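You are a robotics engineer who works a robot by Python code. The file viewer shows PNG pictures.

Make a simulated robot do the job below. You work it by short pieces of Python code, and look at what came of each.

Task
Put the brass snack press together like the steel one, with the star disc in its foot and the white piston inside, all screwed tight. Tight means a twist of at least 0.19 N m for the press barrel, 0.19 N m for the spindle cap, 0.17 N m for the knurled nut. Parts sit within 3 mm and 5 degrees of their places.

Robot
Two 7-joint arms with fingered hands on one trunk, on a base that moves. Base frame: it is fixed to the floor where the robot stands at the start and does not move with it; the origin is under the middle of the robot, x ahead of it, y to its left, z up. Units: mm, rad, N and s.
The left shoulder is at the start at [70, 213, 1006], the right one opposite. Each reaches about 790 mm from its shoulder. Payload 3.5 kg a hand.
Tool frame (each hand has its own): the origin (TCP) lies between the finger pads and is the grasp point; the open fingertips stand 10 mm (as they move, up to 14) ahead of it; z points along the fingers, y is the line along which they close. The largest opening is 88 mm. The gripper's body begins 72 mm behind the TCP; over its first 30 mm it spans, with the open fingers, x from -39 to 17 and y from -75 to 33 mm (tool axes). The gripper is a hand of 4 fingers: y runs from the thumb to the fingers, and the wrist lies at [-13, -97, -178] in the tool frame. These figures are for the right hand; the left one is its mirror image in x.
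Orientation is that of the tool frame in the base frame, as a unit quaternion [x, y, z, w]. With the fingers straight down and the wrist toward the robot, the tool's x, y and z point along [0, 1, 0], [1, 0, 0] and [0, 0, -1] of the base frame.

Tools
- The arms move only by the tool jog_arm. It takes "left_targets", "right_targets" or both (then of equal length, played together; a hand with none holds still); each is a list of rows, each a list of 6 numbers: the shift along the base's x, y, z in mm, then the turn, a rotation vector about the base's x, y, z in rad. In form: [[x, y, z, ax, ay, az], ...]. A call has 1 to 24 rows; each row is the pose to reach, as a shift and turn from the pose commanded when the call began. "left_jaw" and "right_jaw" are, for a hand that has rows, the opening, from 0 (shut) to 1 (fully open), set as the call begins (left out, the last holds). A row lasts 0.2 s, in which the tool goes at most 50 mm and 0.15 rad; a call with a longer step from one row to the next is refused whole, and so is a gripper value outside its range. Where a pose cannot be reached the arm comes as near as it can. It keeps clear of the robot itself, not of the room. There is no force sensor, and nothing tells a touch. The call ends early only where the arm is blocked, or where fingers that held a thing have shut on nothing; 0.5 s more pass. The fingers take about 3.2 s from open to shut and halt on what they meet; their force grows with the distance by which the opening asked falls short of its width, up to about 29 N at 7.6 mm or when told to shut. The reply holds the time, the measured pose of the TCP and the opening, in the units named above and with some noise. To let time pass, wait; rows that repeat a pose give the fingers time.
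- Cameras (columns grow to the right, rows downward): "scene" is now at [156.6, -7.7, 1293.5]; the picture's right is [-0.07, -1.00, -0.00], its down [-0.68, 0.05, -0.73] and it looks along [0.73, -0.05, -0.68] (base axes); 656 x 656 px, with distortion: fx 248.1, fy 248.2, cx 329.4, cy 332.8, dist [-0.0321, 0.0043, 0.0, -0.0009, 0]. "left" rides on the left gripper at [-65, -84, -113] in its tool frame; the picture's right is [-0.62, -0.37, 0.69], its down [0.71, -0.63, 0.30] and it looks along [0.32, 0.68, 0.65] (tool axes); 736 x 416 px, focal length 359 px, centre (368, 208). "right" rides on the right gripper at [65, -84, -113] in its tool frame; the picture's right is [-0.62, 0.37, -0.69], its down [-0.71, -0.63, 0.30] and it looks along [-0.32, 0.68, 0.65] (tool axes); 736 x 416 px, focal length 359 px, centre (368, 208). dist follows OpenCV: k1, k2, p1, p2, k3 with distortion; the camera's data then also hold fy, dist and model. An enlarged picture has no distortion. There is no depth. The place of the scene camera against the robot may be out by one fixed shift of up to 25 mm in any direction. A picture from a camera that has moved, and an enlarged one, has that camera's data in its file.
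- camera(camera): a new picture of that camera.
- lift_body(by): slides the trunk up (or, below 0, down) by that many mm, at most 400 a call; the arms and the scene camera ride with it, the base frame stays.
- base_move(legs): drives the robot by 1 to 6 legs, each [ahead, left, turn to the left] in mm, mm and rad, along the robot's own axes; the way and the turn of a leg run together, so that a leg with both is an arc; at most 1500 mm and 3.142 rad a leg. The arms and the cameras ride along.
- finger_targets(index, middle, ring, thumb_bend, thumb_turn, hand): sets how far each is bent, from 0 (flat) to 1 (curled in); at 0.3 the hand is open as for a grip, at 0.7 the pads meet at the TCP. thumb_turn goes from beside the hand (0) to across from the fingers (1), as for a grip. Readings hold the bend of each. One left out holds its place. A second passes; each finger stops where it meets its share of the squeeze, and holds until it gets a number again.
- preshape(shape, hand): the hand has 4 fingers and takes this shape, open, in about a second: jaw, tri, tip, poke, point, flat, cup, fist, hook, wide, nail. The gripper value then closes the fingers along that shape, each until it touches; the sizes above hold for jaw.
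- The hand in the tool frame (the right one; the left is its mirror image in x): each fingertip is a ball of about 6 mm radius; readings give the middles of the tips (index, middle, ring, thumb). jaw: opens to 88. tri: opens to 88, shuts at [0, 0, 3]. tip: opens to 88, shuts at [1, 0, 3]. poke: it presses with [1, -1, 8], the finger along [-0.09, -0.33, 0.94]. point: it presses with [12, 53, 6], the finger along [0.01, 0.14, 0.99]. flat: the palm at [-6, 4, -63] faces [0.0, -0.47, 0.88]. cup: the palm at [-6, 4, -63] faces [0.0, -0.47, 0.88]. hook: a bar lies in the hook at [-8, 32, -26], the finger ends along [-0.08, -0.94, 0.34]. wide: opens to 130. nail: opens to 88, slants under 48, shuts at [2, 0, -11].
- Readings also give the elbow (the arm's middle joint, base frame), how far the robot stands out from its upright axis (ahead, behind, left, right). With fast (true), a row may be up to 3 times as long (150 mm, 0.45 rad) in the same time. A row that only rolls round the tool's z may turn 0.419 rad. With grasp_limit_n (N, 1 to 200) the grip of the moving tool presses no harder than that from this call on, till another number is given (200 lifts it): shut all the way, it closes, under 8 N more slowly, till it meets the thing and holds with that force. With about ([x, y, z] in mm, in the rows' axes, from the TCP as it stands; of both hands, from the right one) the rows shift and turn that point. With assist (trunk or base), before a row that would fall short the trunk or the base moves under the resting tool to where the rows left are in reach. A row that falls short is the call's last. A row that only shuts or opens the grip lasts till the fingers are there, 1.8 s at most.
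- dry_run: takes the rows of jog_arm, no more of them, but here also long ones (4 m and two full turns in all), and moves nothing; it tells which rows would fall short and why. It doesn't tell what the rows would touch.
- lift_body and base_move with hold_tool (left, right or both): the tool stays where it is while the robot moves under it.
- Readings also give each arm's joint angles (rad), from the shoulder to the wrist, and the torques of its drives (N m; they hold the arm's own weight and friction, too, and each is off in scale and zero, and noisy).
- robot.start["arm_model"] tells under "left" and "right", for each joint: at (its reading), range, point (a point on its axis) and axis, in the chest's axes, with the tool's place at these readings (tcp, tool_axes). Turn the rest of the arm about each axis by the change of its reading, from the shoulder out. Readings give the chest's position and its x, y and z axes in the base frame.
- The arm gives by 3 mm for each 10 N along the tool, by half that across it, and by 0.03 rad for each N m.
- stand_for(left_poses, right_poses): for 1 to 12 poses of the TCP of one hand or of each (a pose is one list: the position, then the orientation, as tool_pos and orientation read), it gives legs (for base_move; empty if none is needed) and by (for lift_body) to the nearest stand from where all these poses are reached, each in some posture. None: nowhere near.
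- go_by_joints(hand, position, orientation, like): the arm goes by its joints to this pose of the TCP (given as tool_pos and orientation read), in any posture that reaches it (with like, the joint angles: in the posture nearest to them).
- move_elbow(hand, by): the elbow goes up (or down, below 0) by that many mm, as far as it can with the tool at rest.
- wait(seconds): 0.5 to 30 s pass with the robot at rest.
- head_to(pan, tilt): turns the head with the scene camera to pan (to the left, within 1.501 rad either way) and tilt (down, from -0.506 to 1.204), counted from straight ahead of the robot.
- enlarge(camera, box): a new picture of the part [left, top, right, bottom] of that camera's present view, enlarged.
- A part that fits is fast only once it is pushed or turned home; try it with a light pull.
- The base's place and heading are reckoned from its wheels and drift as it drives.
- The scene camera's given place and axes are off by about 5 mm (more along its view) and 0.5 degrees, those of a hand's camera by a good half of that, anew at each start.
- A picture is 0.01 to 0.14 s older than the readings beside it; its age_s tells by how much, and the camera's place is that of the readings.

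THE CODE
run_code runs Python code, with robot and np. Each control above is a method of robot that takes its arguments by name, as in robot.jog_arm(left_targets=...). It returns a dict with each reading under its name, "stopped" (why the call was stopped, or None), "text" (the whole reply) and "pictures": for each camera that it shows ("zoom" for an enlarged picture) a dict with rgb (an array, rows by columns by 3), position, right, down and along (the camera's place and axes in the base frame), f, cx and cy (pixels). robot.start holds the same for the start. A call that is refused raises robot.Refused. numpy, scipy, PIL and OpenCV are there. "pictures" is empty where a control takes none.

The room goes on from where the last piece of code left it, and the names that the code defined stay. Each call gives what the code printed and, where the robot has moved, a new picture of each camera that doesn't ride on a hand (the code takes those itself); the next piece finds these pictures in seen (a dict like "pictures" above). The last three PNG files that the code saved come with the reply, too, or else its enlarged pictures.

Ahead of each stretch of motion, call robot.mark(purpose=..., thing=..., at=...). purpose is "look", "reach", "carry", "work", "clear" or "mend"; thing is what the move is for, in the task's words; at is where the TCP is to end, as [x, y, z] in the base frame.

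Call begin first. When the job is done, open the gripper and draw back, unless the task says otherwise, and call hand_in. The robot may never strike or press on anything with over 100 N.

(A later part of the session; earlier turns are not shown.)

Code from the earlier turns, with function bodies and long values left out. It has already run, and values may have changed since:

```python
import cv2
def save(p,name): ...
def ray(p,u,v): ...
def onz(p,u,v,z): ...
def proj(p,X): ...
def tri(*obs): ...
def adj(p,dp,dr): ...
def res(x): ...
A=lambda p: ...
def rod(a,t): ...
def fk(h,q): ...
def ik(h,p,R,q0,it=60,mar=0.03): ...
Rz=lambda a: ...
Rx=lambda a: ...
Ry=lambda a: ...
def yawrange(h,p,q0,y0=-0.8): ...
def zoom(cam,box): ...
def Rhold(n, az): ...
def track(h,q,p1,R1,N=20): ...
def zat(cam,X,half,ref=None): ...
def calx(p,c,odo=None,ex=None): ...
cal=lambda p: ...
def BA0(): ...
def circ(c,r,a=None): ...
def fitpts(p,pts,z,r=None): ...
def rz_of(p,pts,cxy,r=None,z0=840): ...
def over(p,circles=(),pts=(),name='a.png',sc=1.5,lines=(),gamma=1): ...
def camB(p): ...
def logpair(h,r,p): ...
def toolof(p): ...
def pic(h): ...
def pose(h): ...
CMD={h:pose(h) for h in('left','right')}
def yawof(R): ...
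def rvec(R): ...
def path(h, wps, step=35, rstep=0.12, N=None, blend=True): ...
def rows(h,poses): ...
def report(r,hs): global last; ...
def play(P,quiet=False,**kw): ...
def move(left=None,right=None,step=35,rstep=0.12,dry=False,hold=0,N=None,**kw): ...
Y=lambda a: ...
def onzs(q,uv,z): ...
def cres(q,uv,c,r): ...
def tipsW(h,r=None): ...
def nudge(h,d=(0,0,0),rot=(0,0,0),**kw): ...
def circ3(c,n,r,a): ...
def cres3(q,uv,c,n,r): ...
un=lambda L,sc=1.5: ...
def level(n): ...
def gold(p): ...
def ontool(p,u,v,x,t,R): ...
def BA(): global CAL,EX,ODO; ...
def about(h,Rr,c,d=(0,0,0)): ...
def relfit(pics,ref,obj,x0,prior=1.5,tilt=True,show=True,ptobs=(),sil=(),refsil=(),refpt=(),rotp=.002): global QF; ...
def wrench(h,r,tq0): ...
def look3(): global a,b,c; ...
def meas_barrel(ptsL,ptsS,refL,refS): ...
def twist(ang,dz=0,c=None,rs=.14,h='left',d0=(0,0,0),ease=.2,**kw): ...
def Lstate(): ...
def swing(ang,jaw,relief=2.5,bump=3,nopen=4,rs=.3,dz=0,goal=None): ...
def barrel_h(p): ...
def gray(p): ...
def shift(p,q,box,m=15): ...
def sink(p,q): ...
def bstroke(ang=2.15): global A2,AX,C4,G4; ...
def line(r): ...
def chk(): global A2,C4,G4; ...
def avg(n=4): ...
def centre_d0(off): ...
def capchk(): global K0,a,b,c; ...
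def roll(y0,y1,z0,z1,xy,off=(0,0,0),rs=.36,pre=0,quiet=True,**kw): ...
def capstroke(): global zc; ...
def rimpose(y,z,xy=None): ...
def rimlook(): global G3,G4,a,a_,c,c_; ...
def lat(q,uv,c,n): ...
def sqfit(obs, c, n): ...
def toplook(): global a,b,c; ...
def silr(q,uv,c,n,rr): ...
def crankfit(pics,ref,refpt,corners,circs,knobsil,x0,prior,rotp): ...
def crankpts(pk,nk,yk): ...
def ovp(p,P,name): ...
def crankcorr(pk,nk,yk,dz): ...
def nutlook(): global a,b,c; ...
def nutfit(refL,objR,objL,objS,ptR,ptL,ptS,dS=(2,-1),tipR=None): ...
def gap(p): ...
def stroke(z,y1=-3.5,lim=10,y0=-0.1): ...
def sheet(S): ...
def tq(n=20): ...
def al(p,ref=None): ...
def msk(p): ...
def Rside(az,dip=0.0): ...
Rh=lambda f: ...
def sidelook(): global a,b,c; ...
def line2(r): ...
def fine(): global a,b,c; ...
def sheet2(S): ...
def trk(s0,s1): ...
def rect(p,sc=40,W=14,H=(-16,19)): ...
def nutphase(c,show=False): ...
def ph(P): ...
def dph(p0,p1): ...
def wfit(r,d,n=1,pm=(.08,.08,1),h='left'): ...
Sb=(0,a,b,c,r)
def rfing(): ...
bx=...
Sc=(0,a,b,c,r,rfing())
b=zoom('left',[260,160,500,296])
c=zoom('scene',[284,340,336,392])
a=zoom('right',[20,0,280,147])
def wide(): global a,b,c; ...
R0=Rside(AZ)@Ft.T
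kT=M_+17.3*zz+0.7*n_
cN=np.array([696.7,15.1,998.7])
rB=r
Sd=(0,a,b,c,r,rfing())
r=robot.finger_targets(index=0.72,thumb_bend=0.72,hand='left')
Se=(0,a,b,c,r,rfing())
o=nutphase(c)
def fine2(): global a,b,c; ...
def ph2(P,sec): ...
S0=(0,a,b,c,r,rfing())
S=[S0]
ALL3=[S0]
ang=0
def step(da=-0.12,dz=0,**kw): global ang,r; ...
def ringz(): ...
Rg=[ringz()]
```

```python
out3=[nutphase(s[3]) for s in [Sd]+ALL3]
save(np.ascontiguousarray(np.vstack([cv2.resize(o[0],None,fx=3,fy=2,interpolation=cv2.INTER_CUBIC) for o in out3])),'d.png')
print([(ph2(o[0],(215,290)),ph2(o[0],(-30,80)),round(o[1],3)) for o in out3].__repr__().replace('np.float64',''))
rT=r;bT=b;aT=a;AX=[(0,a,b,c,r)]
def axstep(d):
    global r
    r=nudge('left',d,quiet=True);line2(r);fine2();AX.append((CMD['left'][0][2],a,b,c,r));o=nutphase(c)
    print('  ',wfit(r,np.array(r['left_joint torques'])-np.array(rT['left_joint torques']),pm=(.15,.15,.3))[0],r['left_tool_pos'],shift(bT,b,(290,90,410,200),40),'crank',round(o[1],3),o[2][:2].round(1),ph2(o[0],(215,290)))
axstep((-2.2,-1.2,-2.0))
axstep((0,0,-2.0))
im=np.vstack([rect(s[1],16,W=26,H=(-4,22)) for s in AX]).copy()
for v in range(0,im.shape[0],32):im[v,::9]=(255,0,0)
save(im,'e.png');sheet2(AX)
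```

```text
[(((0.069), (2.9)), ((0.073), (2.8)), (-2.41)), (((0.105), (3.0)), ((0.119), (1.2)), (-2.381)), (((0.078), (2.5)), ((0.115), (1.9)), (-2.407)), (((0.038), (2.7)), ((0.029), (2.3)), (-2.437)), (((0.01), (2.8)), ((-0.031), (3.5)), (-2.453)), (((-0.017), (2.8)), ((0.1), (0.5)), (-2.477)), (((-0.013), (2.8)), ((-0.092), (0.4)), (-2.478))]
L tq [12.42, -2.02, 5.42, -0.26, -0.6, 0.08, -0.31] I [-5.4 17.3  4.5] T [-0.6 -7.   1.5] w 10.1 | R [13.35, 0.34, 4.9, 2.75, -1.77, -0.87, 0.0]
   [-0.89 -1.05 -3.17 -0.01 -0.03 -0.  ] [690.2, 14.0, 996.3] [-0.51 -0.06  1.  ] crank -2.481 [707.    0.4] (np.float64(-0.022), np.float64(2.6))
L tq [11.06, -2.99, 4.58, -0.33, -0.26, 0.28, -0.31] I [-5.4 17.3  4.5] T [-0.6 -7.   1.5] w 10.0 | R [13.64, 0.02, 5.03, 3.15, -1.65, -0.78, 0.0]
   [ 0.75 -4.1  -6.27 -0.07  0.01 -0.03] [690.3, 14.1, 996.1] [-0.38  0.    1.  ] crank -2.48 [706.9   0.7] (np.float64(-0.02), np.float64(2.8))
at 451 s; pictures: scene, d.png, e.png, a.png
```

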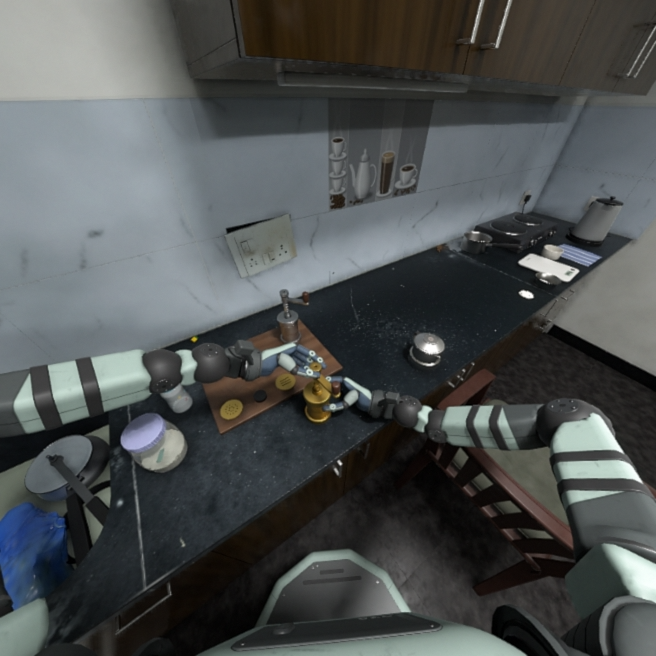

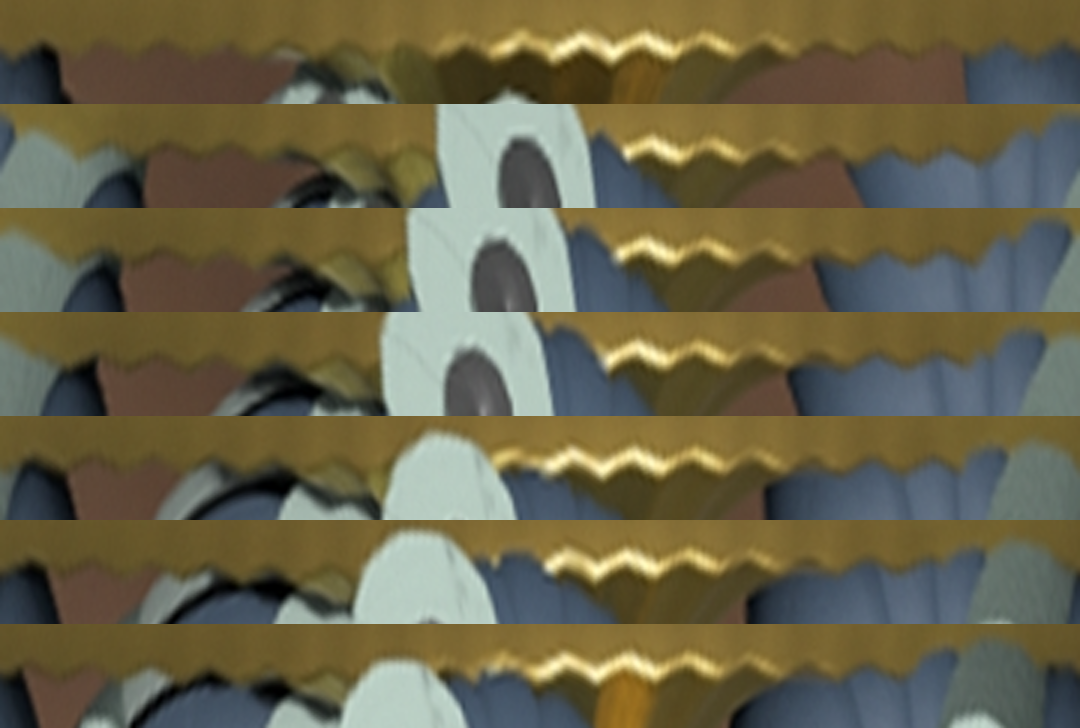

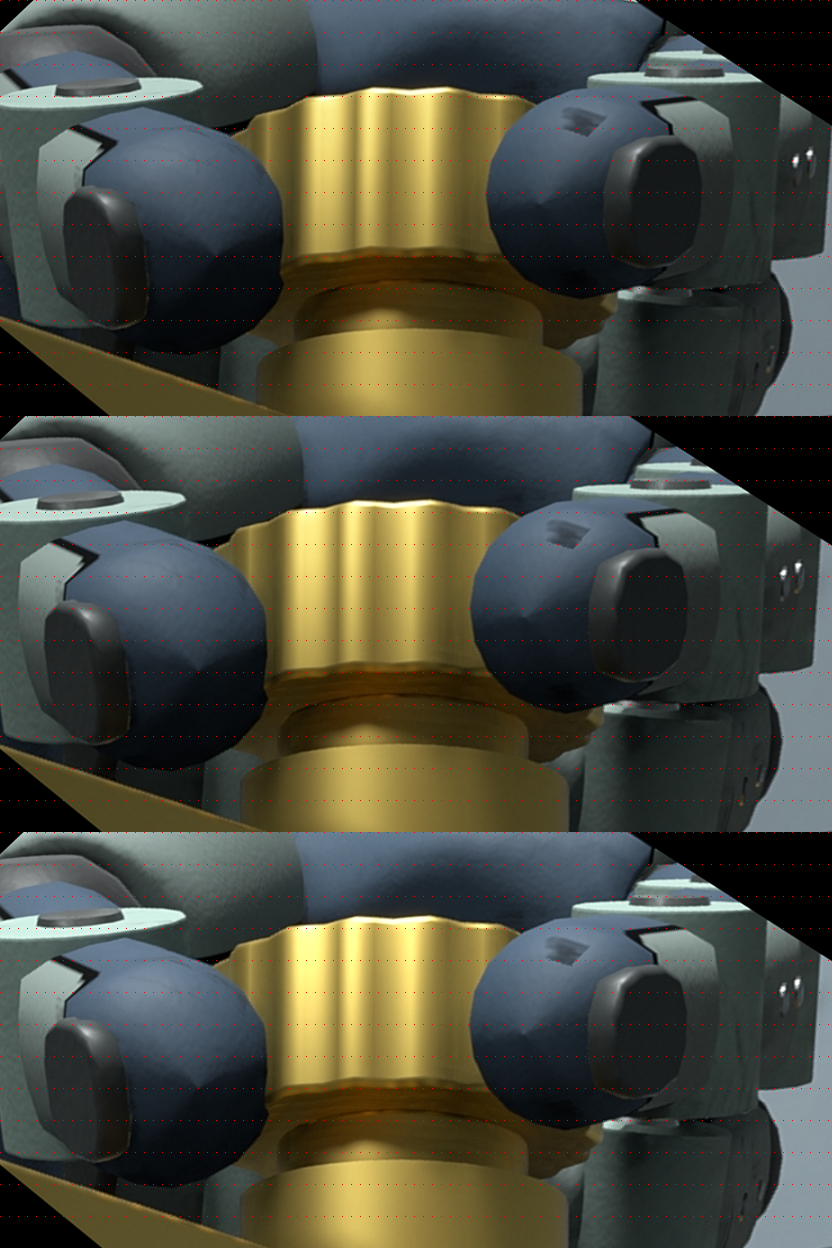

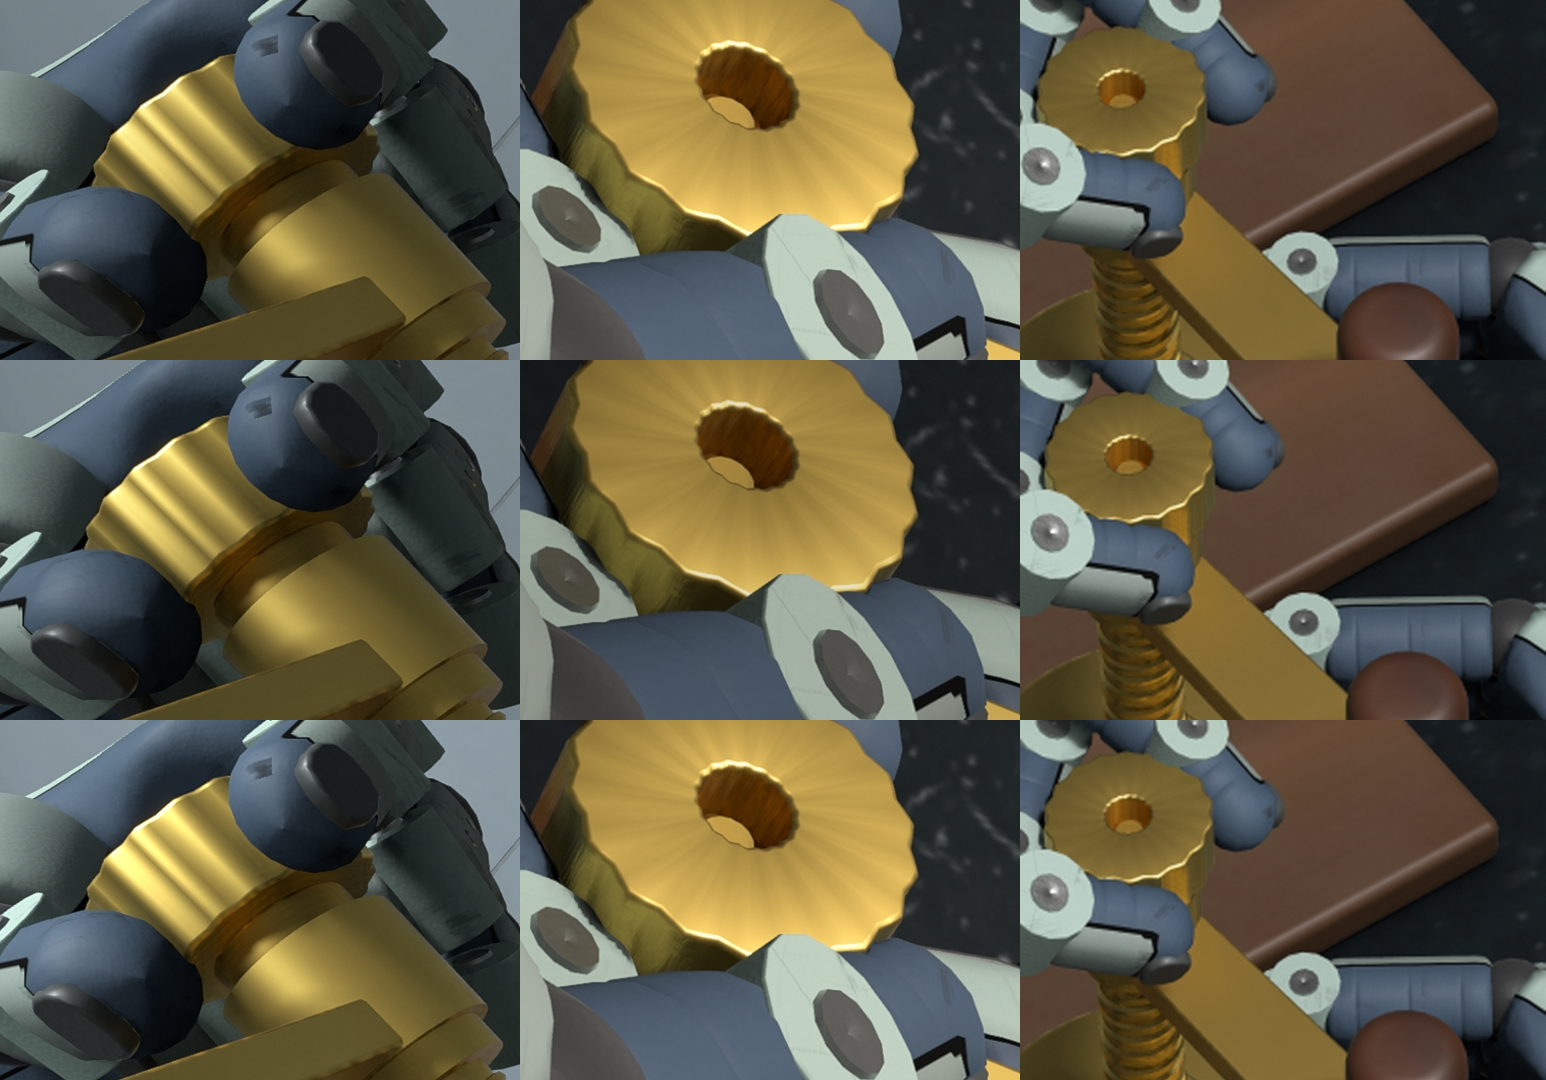

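```python
for i in range(4):
    axstep((0,0,-3.2))
    h=shift(bT,b,(290,90,410,200),40)
    if np.hypot(*h[:2])>8 or h[2]<.8:break
im=np.vstack([rect(s[1],16,W=26,H=(-4,22)) for s in AX[-3:]]).copy()
for v in range(0,im.shape[0],32):im[v,::9]=(255,0,0)
save(im,'e.png');sheet2(AX[-3:])
```

```text
L tq [9.36, -3.03, 2.7, -0.39, 0.97, 0.36, -0.42] I [-7.2 17.3  5.2] T [-0.6 -7.   1.5] w 9.5 | R [13.36, -0.47, 5.25, 3.41, -1.81, -1.0, 0.07]
   [  0.66  -3.14 -10.59  -0.04   0.03  -0.  ] [690.1, 12.9, 996.1] [ 4.73 -6.89  1.  ] crank -2.477 [706.7   0.6] (np.float64(-0.017), np.float64(2.6))
at 451 s; pictures: scene, e.png, a.png
```

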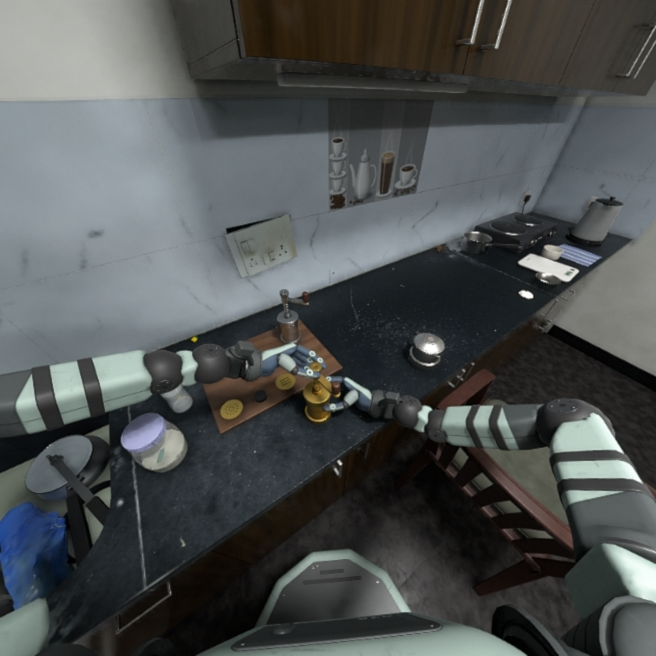

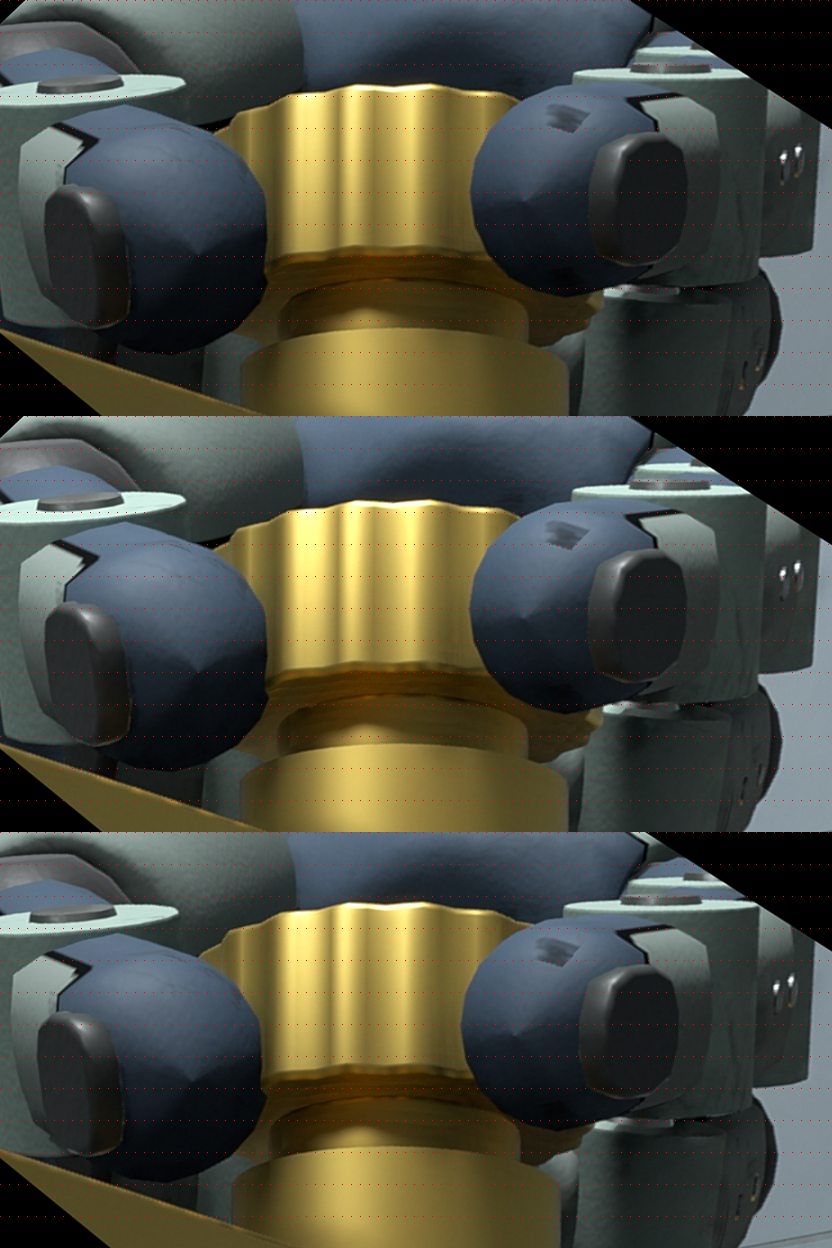

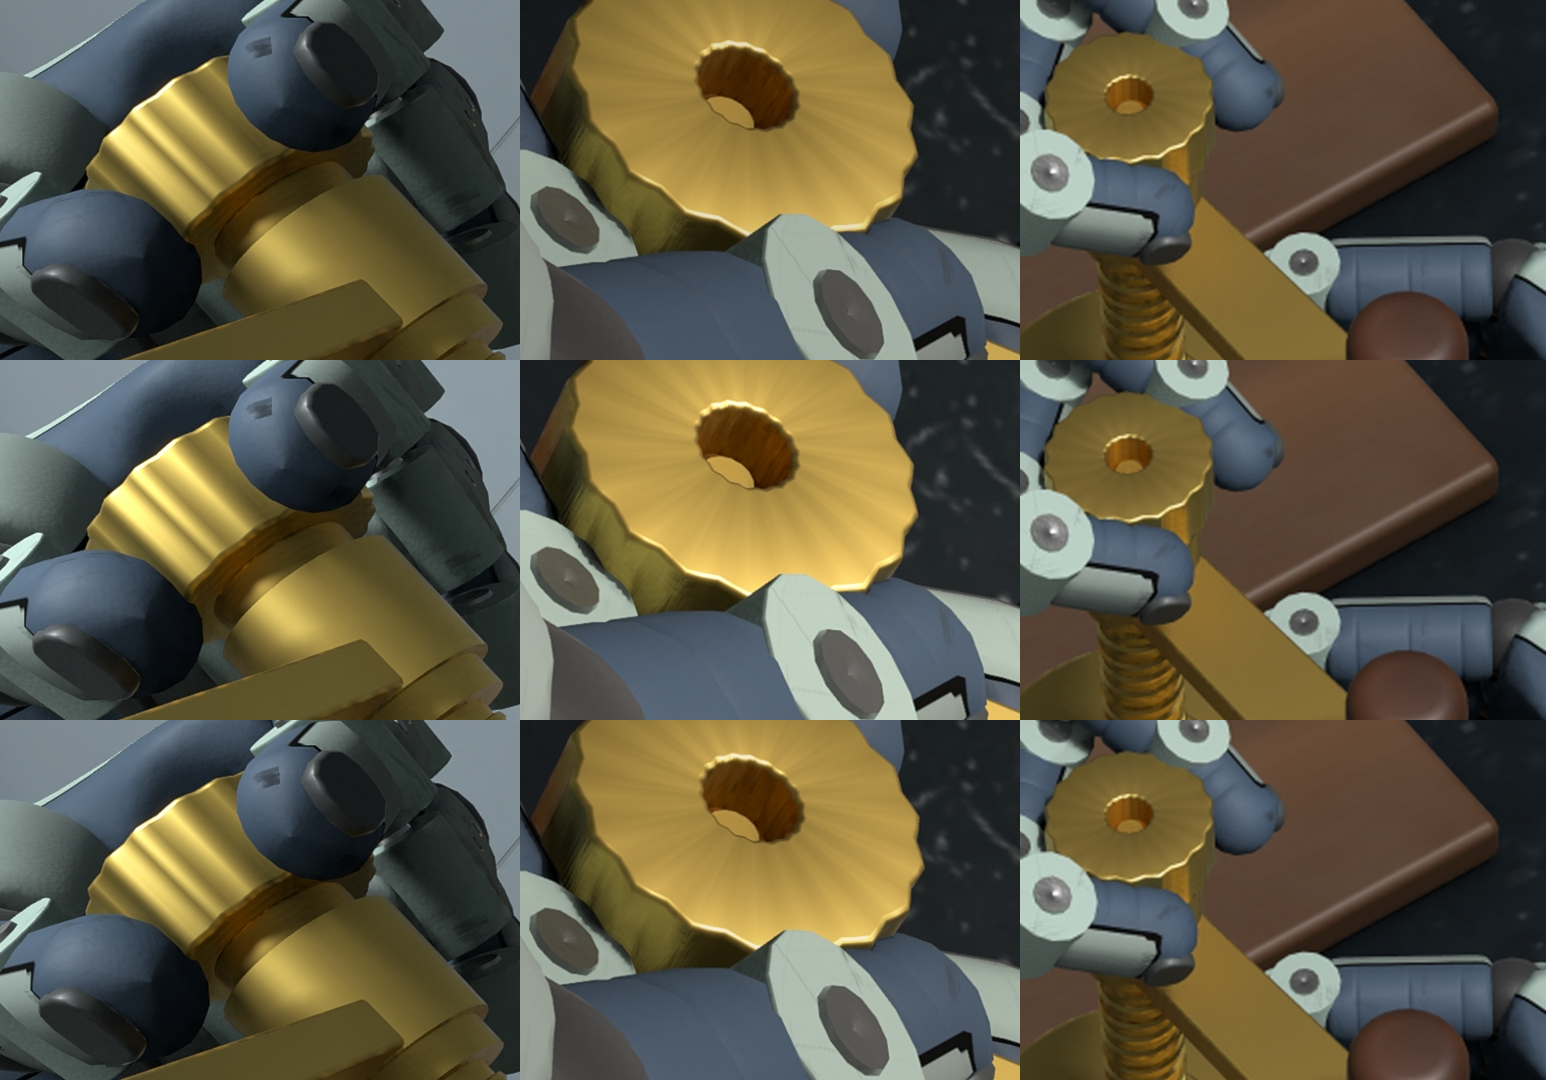

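```python
for i in range(3):
    axstep((0,0,-3.0))
    h=shift(bT,b,(290,90,410,200),40)
    if np.hypot(*h[:2])>26 or h[2]<.8:break
im=np.vstack([rect(s[1],16,W=26,H=(-4,22)) for s in AX[-3:]]).copy()
for v in range(0,im.shape[0],32):im[v,::9]=(255,0,0)
save(im,'e.png');sheet2(AX[-3:])
```

```text
L tq [7.76, -3.57, 1.31, -0.47, 1.93, 0.71, -0.39] I [-6.6 16.   5.1] T [-1.8 -7.1  1.1] w 9.8 | R [13.09, -0.55, 5.1, 3.56, -1.79, -0.98, 0.07]
   [  1.7   -5.09 -14.81  -0.03   0.1    0.15] [690.6, 13.0, 994.4] [  9.81 -14.95   0.99] crank -2.475 [706.3   1. ] (np.float64(-0.009), np.float64(2.7))
L tq [8.48, -2.48, 2.01, -1.04, 1.65, 0.68, -0.42] I [-6.6 16.   5.1] T [-2.8 -5.8  1.2] w 8.1 | R [14.19, -0.07, 4.95, 3.74, -1.64, -0.79, 0.03]
   [  1.59  -2.24 -12.53  -0.02   0.07   0.07] [689.4, 11.8, 991.3] [ 33.93 -40.     0.72] crank -2.471 [706.4   1. ] (np.float64(-0.005), np.float64(2.4))
at 452 s; pictures: scene, e.png, a.png
```

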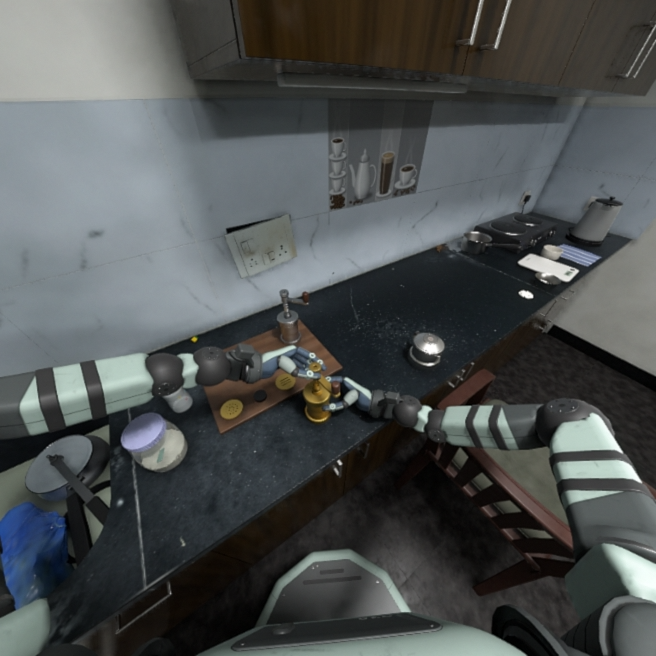

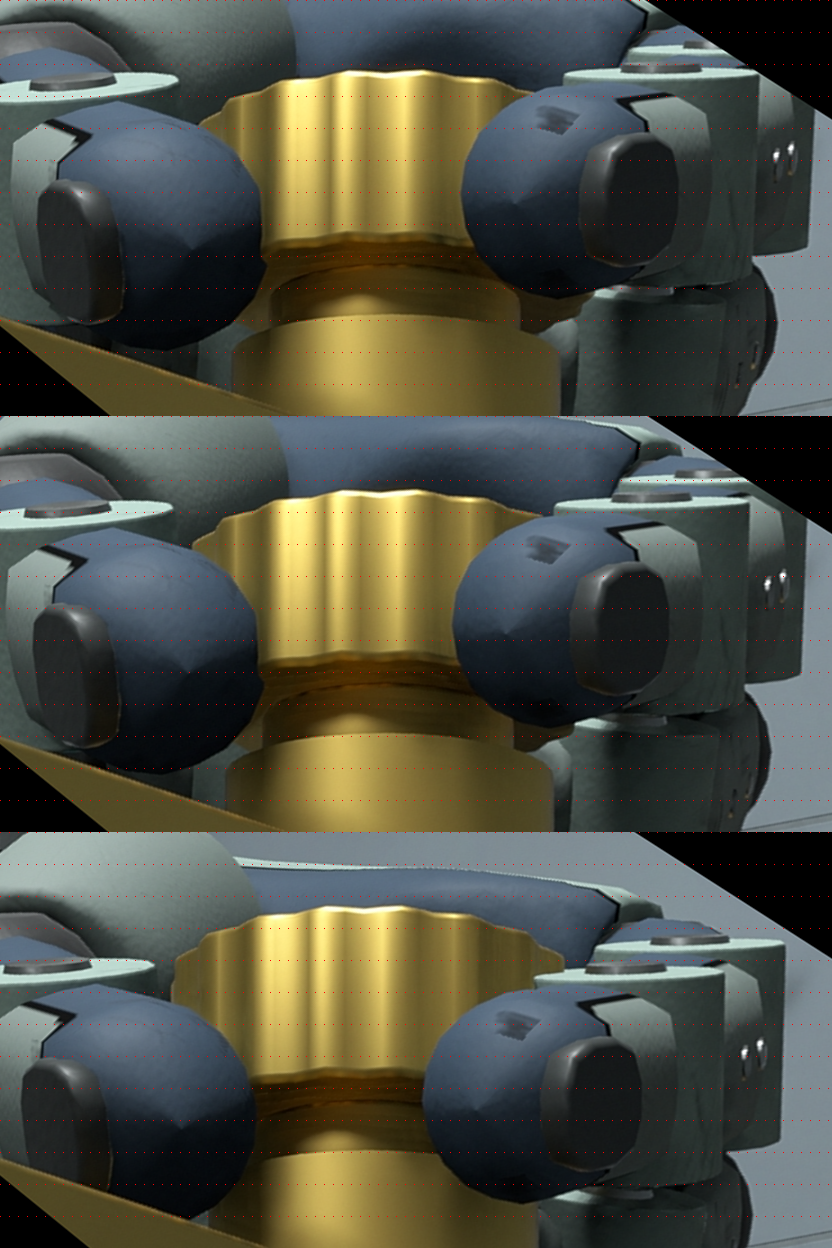

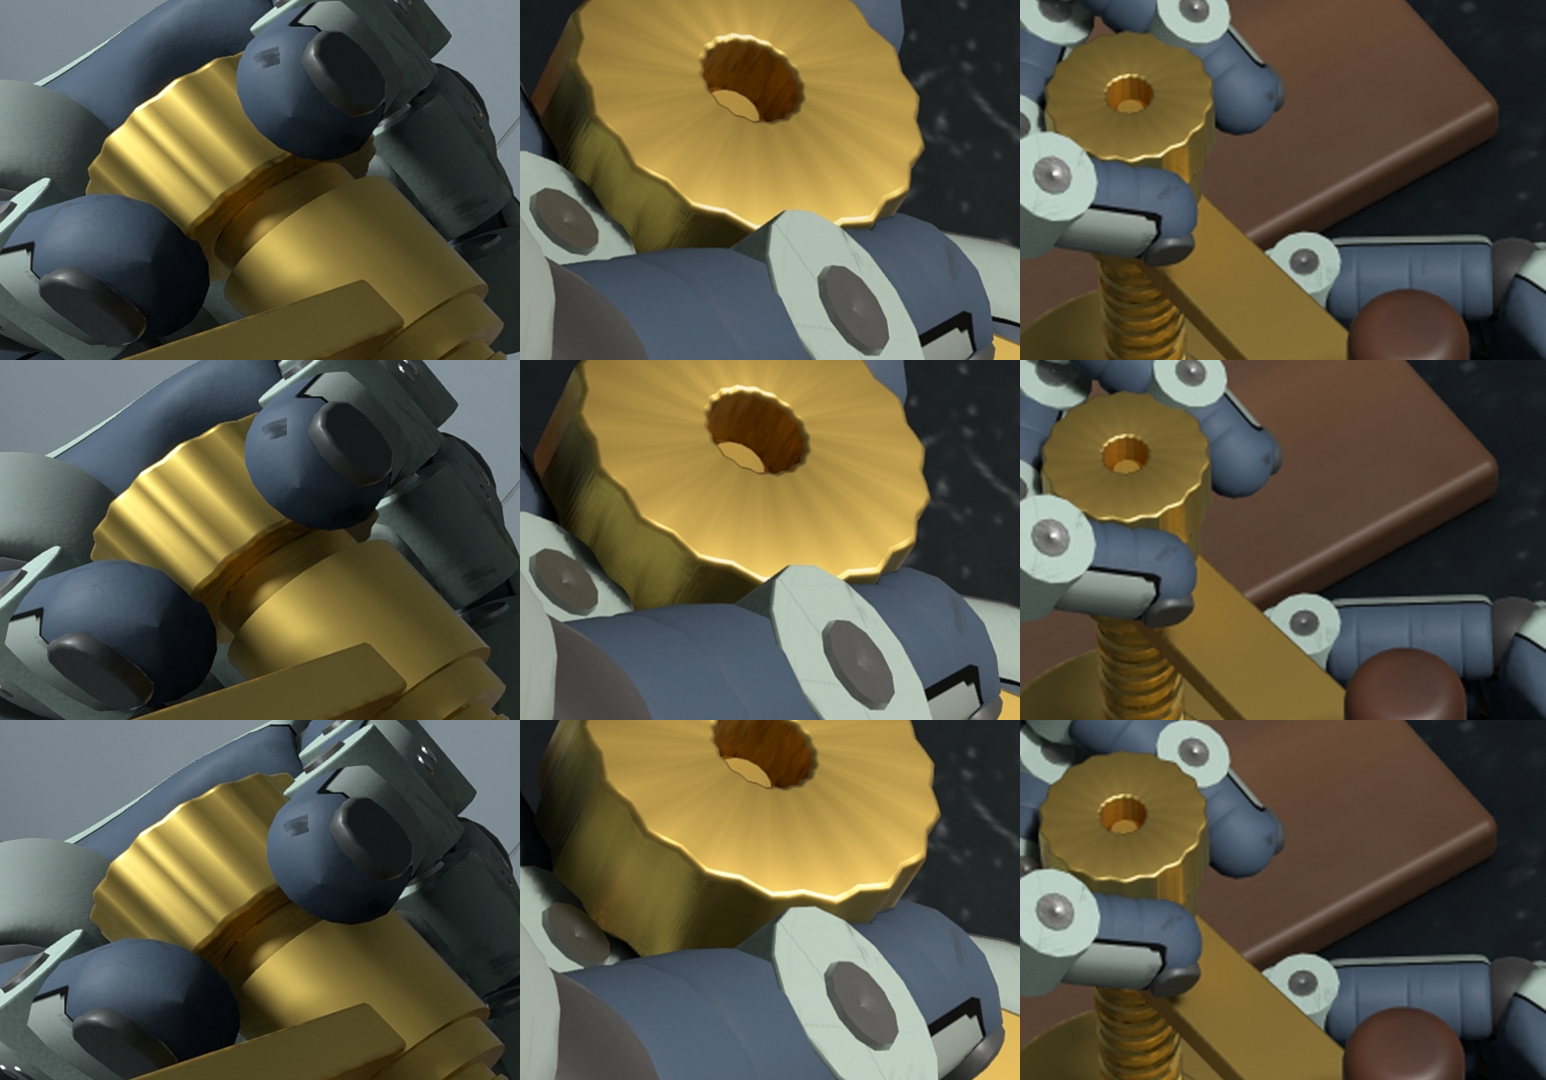

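```python
r=nudge('left',(0,0,8.0),quiet=True);line2(r)
r=robot.finger_targets(index=0.53,thumb_bend=0.56,hand='left');line2(r);print(r['left_bend'],r['left_fingertips'])
RR_=[robot.wait(seconds=.5) for i in range(4)]
for x in RR_:line2(x)
L0=np.mean([x['left_joint torques'] for x in RR_],0);Rz0=np.mean([x['right_joint torques'] for x in RR_],0);r=RR_[-1]
fine2();Sf=(0,a,b,c,r,rfing());o=nutphase(c);print('crank',round(o[1],3),o[2][:2].round(1),ph2(o[0],(215,290)));Rg.append(ringz())
print([tuple(float(v) for v in shift(S0[5],Sf[5],bx[k],10)[:2]) for k in('thumbDIP','idxDIP','bg2')])
for s in AX:
    print('L',wfit(s[4],np.array(s[4]['left_joint torques'])-L0,1.6,pm=(.1,.1,.5))[0],'R',wfit(s[4],np.array(s[4]['right_joint torques'])-Rz0,1.6,pm=(.15,.15,.5),h='right')[0])
wide();save(np.vstack([Rg[0]['rgb'],Rg[-1]['rgb']]),'d.png')
```

```text
L tq [13.44, -1.54, 6.76, -0.47, -1.3, 0.36, -0.16] I [-5.5 17.   4.3] T [-2.8 -5.8  1.2] w 8.3 | R [14.23, 1.13, 4.37, 3.41, -1.5, -0.43, -0.05]
L tq [13.02, -2.72, 6.94, 1.19, -1.53, -0.29, -0.18] I [-7.7 22.3  4.4] T [ -1.7 -18.4   1.7] w 25.4 | R [14.25, 0.19, 5.28, 2.3, -1.61, -0.1, 0.07]
[0.54, 0.88, 0.95, 0.57, 1.0] [[-7.7, 22.3, 4.4], [9.3, -13.2, -27.8], [21.3, -6.0, -47.2], [-1.7, -18.4, 1.7]]
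L tq [13.55, -1.87, 6.71, 0.11, -1.29, 0.0, -0.17] I [-7.7 22.3  4.4] T [ -1.7 -18.4   1.7] w 25.3 | R [13.83, 0.6, 5.09, 2.78, -1.62, -0.34, 0.04]
L tq [13.1, -2.75, 7.03, 0.82, -1.53, -0.26, -0.18] I [-7.7 22.3  4.4] T [ -1.7 -18.4   1.7] w 25.3 | R [14.37, 0.56, 5.41, 2.43, -1.7, 0.07, 0.01]
L tq [13.71, -1.79, 6.44, 0.28, -1.22, 0.0, -0.2] I [-7.7 22.3  4.4] T [ -1.7 -18.4   1.7] w 25.3 | R [14.49, 0.9, 5.64, 2.39, -1.83, -0.28, 0.03]
L tq [12.98, -2.56, 6.64, 0.51, -1.32, -0.08, -0.17] I [-7.7 22.3  4.4] T [ -1.7 -18.4   1.7] w 25.8 | R [13.87, 0.02, 5.38, 2.86, -1.62, -0.11, 0.02]
crank -2.452 [706.7  -2.3] (np.float64(0.011), np.float64(2.7))
[(-0.69, -1.68), (0.14, 1.84), (-1.21, 1.33)]
L [ 2.29  2.36  0.42  0.01  0.04 -0.17] R [-2.87 -2.83  0.31 -0.01 -0.06  0.26]
L [ 1.47  1.28 -2.76  0.    0.01 -0.18] R [-1.68 -2.49  0.11  0.11 -0.06  0.38]
L [ 3.12 -1.82 -5.84 -0.05  0.05 -0.21] R [-1.75 -0.8   0.16  0.04 -0.03  0.26]
L [  3.01  -0.91 -10.2   -0.02   0.07  -0.17] R [-2.2  -0.63  0.72  0.11  0.    0.31]
L [  3.66  -2.74 -14.34  -0.02   0.1    0.08] R [-2.91 -0.5   0.61  0.13  0.01  0.16]
L [  3.73   0.04 -12.16  -0.01   0.08  -0.05] R [-2.86 -0.22  0.77 -0.04  0.03  0.07]
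at 456 s; pictures: scene, a.png, c.png, d.png
```

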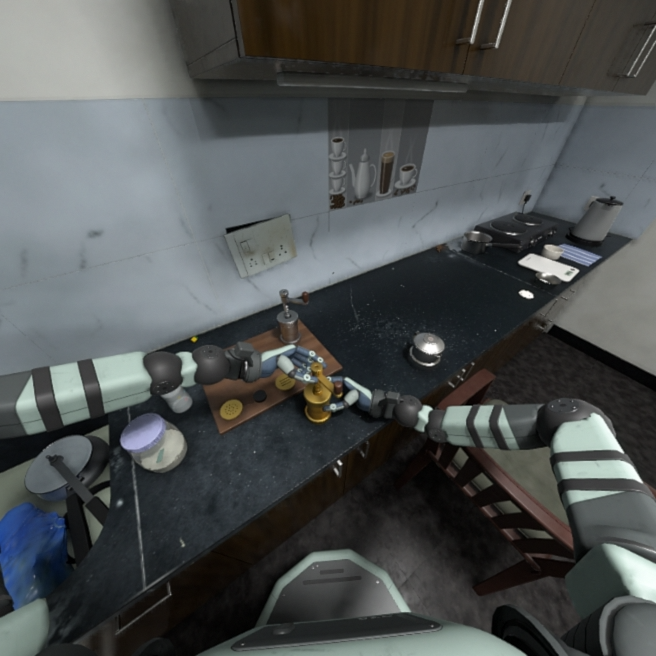

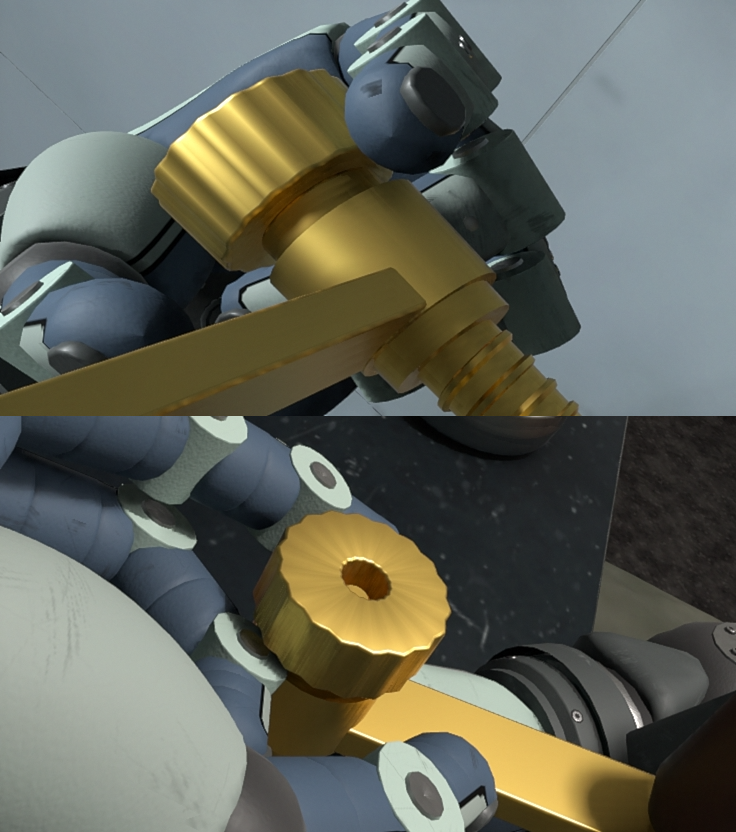

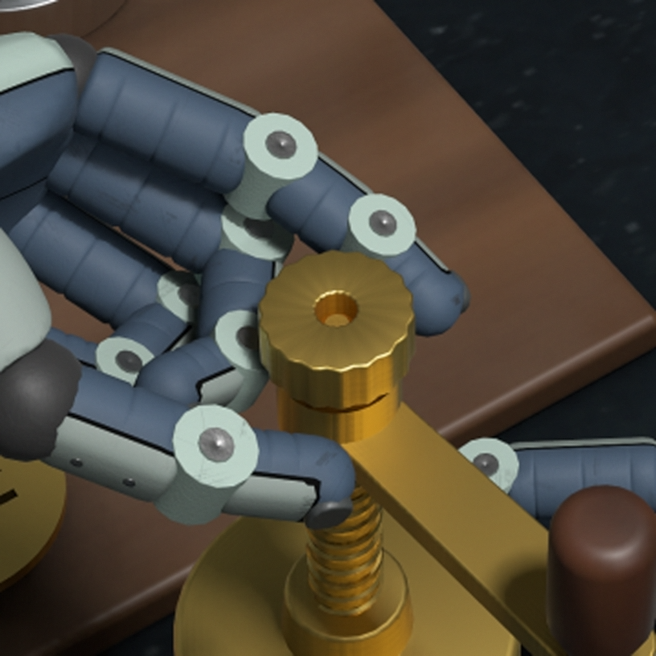

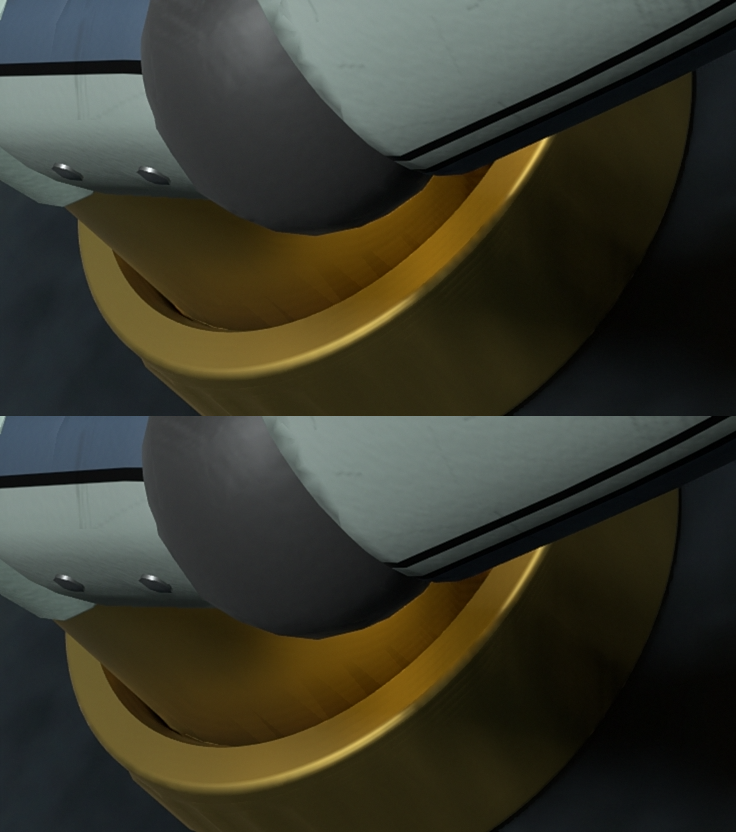

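```python
pg=cN+[0,0,0.5]-R0@(kT+np.array([0,-1.5,0.4]))
robot.mark(purpose='reach',thing='knurled nut',at=[float(v) for v in pg])
p,R=CMD['left']
r=move(left=[(p-2.5*R[:,2]+[0,0,4.5],Rz(.1)@R),(pg,R0)],rstep=.13,grasp_limit_n=200);line2(r);rB=r
fine2();Sd=(0,a,b,c,r,rfing());o=nutphase(c);print('crank',round(o[1],3),o[2][:2].round(1),ph2(o[0],(215,290)))
r=robot.finger_targets(index=0.78,thumb_bend=0.66,hand='left');line2(r);print(r['left_bend'],r['left_fingertips'])
fine2();o=nutphase(c);print('crank',round(o[1],3),o[2][:2].round(1),ph2(o[0],(215,290)))
wide()
```

```text
["left joints allow a turn about the tool's z of: [4.014, -3.665]"]
left t 457.8 pos [ 701.6   13.4 1000. ] err [2.4 1.5 3.7] [-0.006 -0.002  0.002] yaw 0.23 w 31.1
   tips [[-5.8, 24.3, 3.8], [8.5, -12.1, -28.7], [21.3, -6.0, -47.2], [0.5, -21.2, 2.8]] bend [0.53, 0.88, 0.95, 0.56, 1.0]
   q [1.962, 0.841, 0.983, 2.311, 0.105, 0.632, 0.183] tq [11.21, -2.37, 5.77, 0.44, -0.94, 0.02, -0.21]
L tq [11.21, -2.37, 5.77, 0.44, -0.94, 0.02, -0.21] I [-5.8 24.3  3.8] T [  0.5 -21.2   2.8] w 31.1 | R [14.1, 0.92, 5.66, 2.66, -1.9, -0.28, 0.09]
crank -2.443 [705.7   1.2] (np.float64(0.021), np.float64(2.8))
L tq [12.89, -1.72, 6.3, -0.27, -1.13, 0.59, -0.11] I [-7.5 11.6  1.8] T [ -0.7 -14.4   3.9] w 11.6 | R [14.57, 0.28, 5.28, 2.32, -1.82, -0.33, 0.05]
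[0.67, 0.88, 0.95, 0.67, 1.0] [[-7.5, 11.6, 1.8], [8.6, -12.0, -29.8], [21.3, -6.0, -47.2], [-0.7, -14.4, 3.9]]
crank -2.43 [706.4   1.1] (np.float64(0.045), np.float64(2.7))
at 459 s; pictures: scene, a.png, c.png, d.png
```

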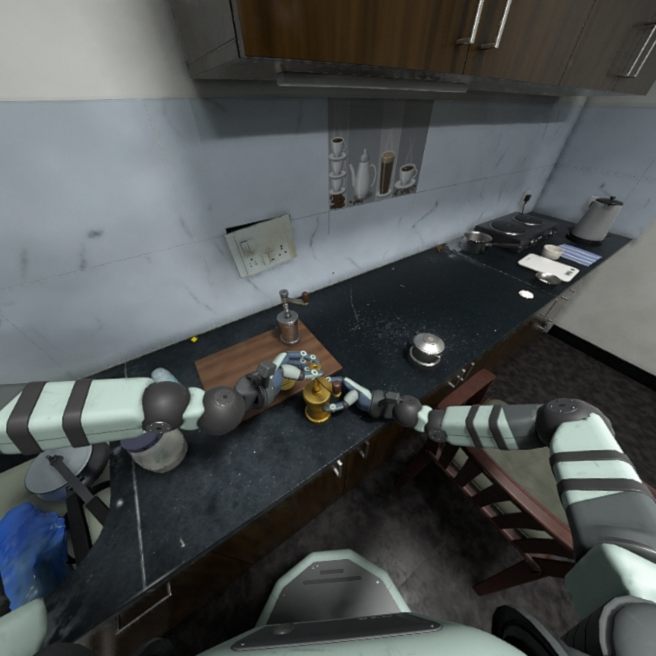

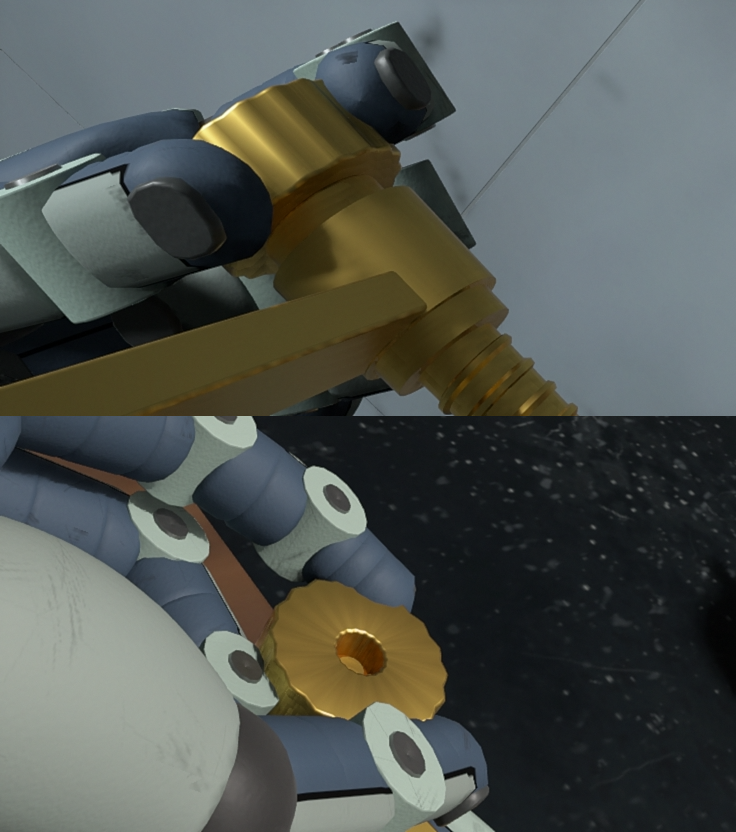

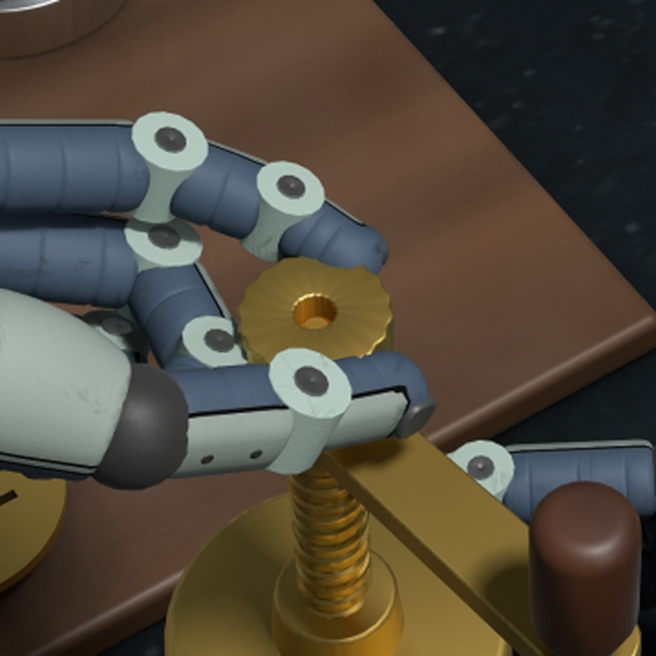

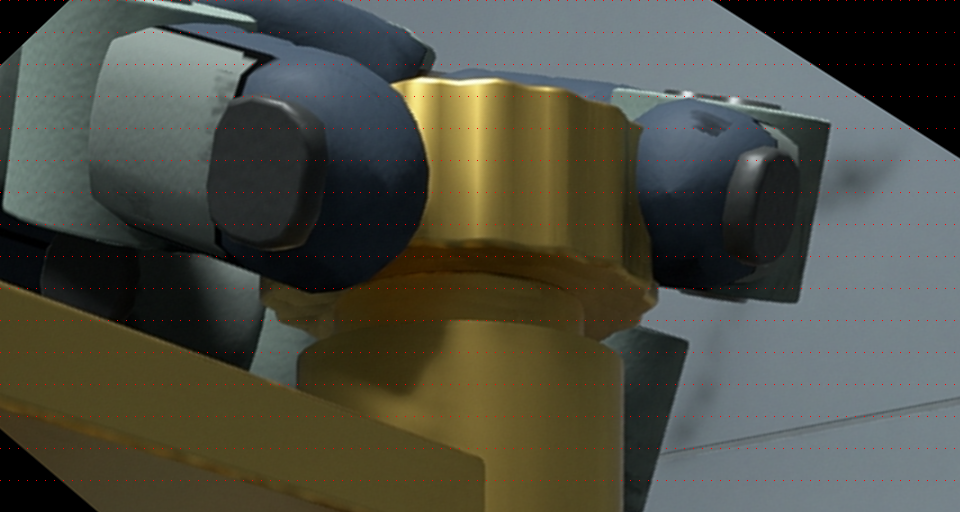

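```python
r=nudge('left',(-2.5,-1.0,-3.0),quiet=True);line2(r)
r=robot.finger_targets(index=0.84,thumb_bend=0.74,hand='left');line2(r);print(r['left_bend'],r['left_fingertips'])
fine2();o=nutphase(c);print('crank',round(o[1],3),o[2][:2].round(1),ph2(o[0],(215,290)))
print(wfit(r,np.array(r['left_joint torques'])-np.array(rB['left_joint torques']),pm=(.15,.15,.15)))
wide()
```

```text
L tq [10.36, -2.73, 4.33, 1.05, -0.12, -0.05, -0.29] I [-7.5 11.6  1.8] T [ -0.7 -14.1   3.8] w 10.9 | R [13.93, -0.04, 5.76, 2.31, -2.0, -0.24, 0.1]
L tq [9.57, -1.92, 4.28, 0.59, -0.26, -0.13, -0.3] I [-5.5 11.7  2. ] T [ -0.6 -12.4   4.1] w 10.9 | R [14.71, 0.79, 6.06, 2.84, -1.93, -0.29, 0.08]
[0.66, 0.88, 0.95, 0.68, 1.0] [[-5.5, 11.7, 2.0], [8.0, -12.6, -29.3], [21.3, -6.0, -47.2], [-0.6, -12.4, 4.1]]
crank -2.429 [705.4   0.9] (np.float64(0.045), np.float64(2.9))
(array([-0.56,  1.15, -2.91, -0.04, -0.01, -0.03]), array([1.16, 1.76, 0.94, 0.11, 0.11, 0.13]))
at 460 s; pictures: scene, a.png, c.png, d.png
```

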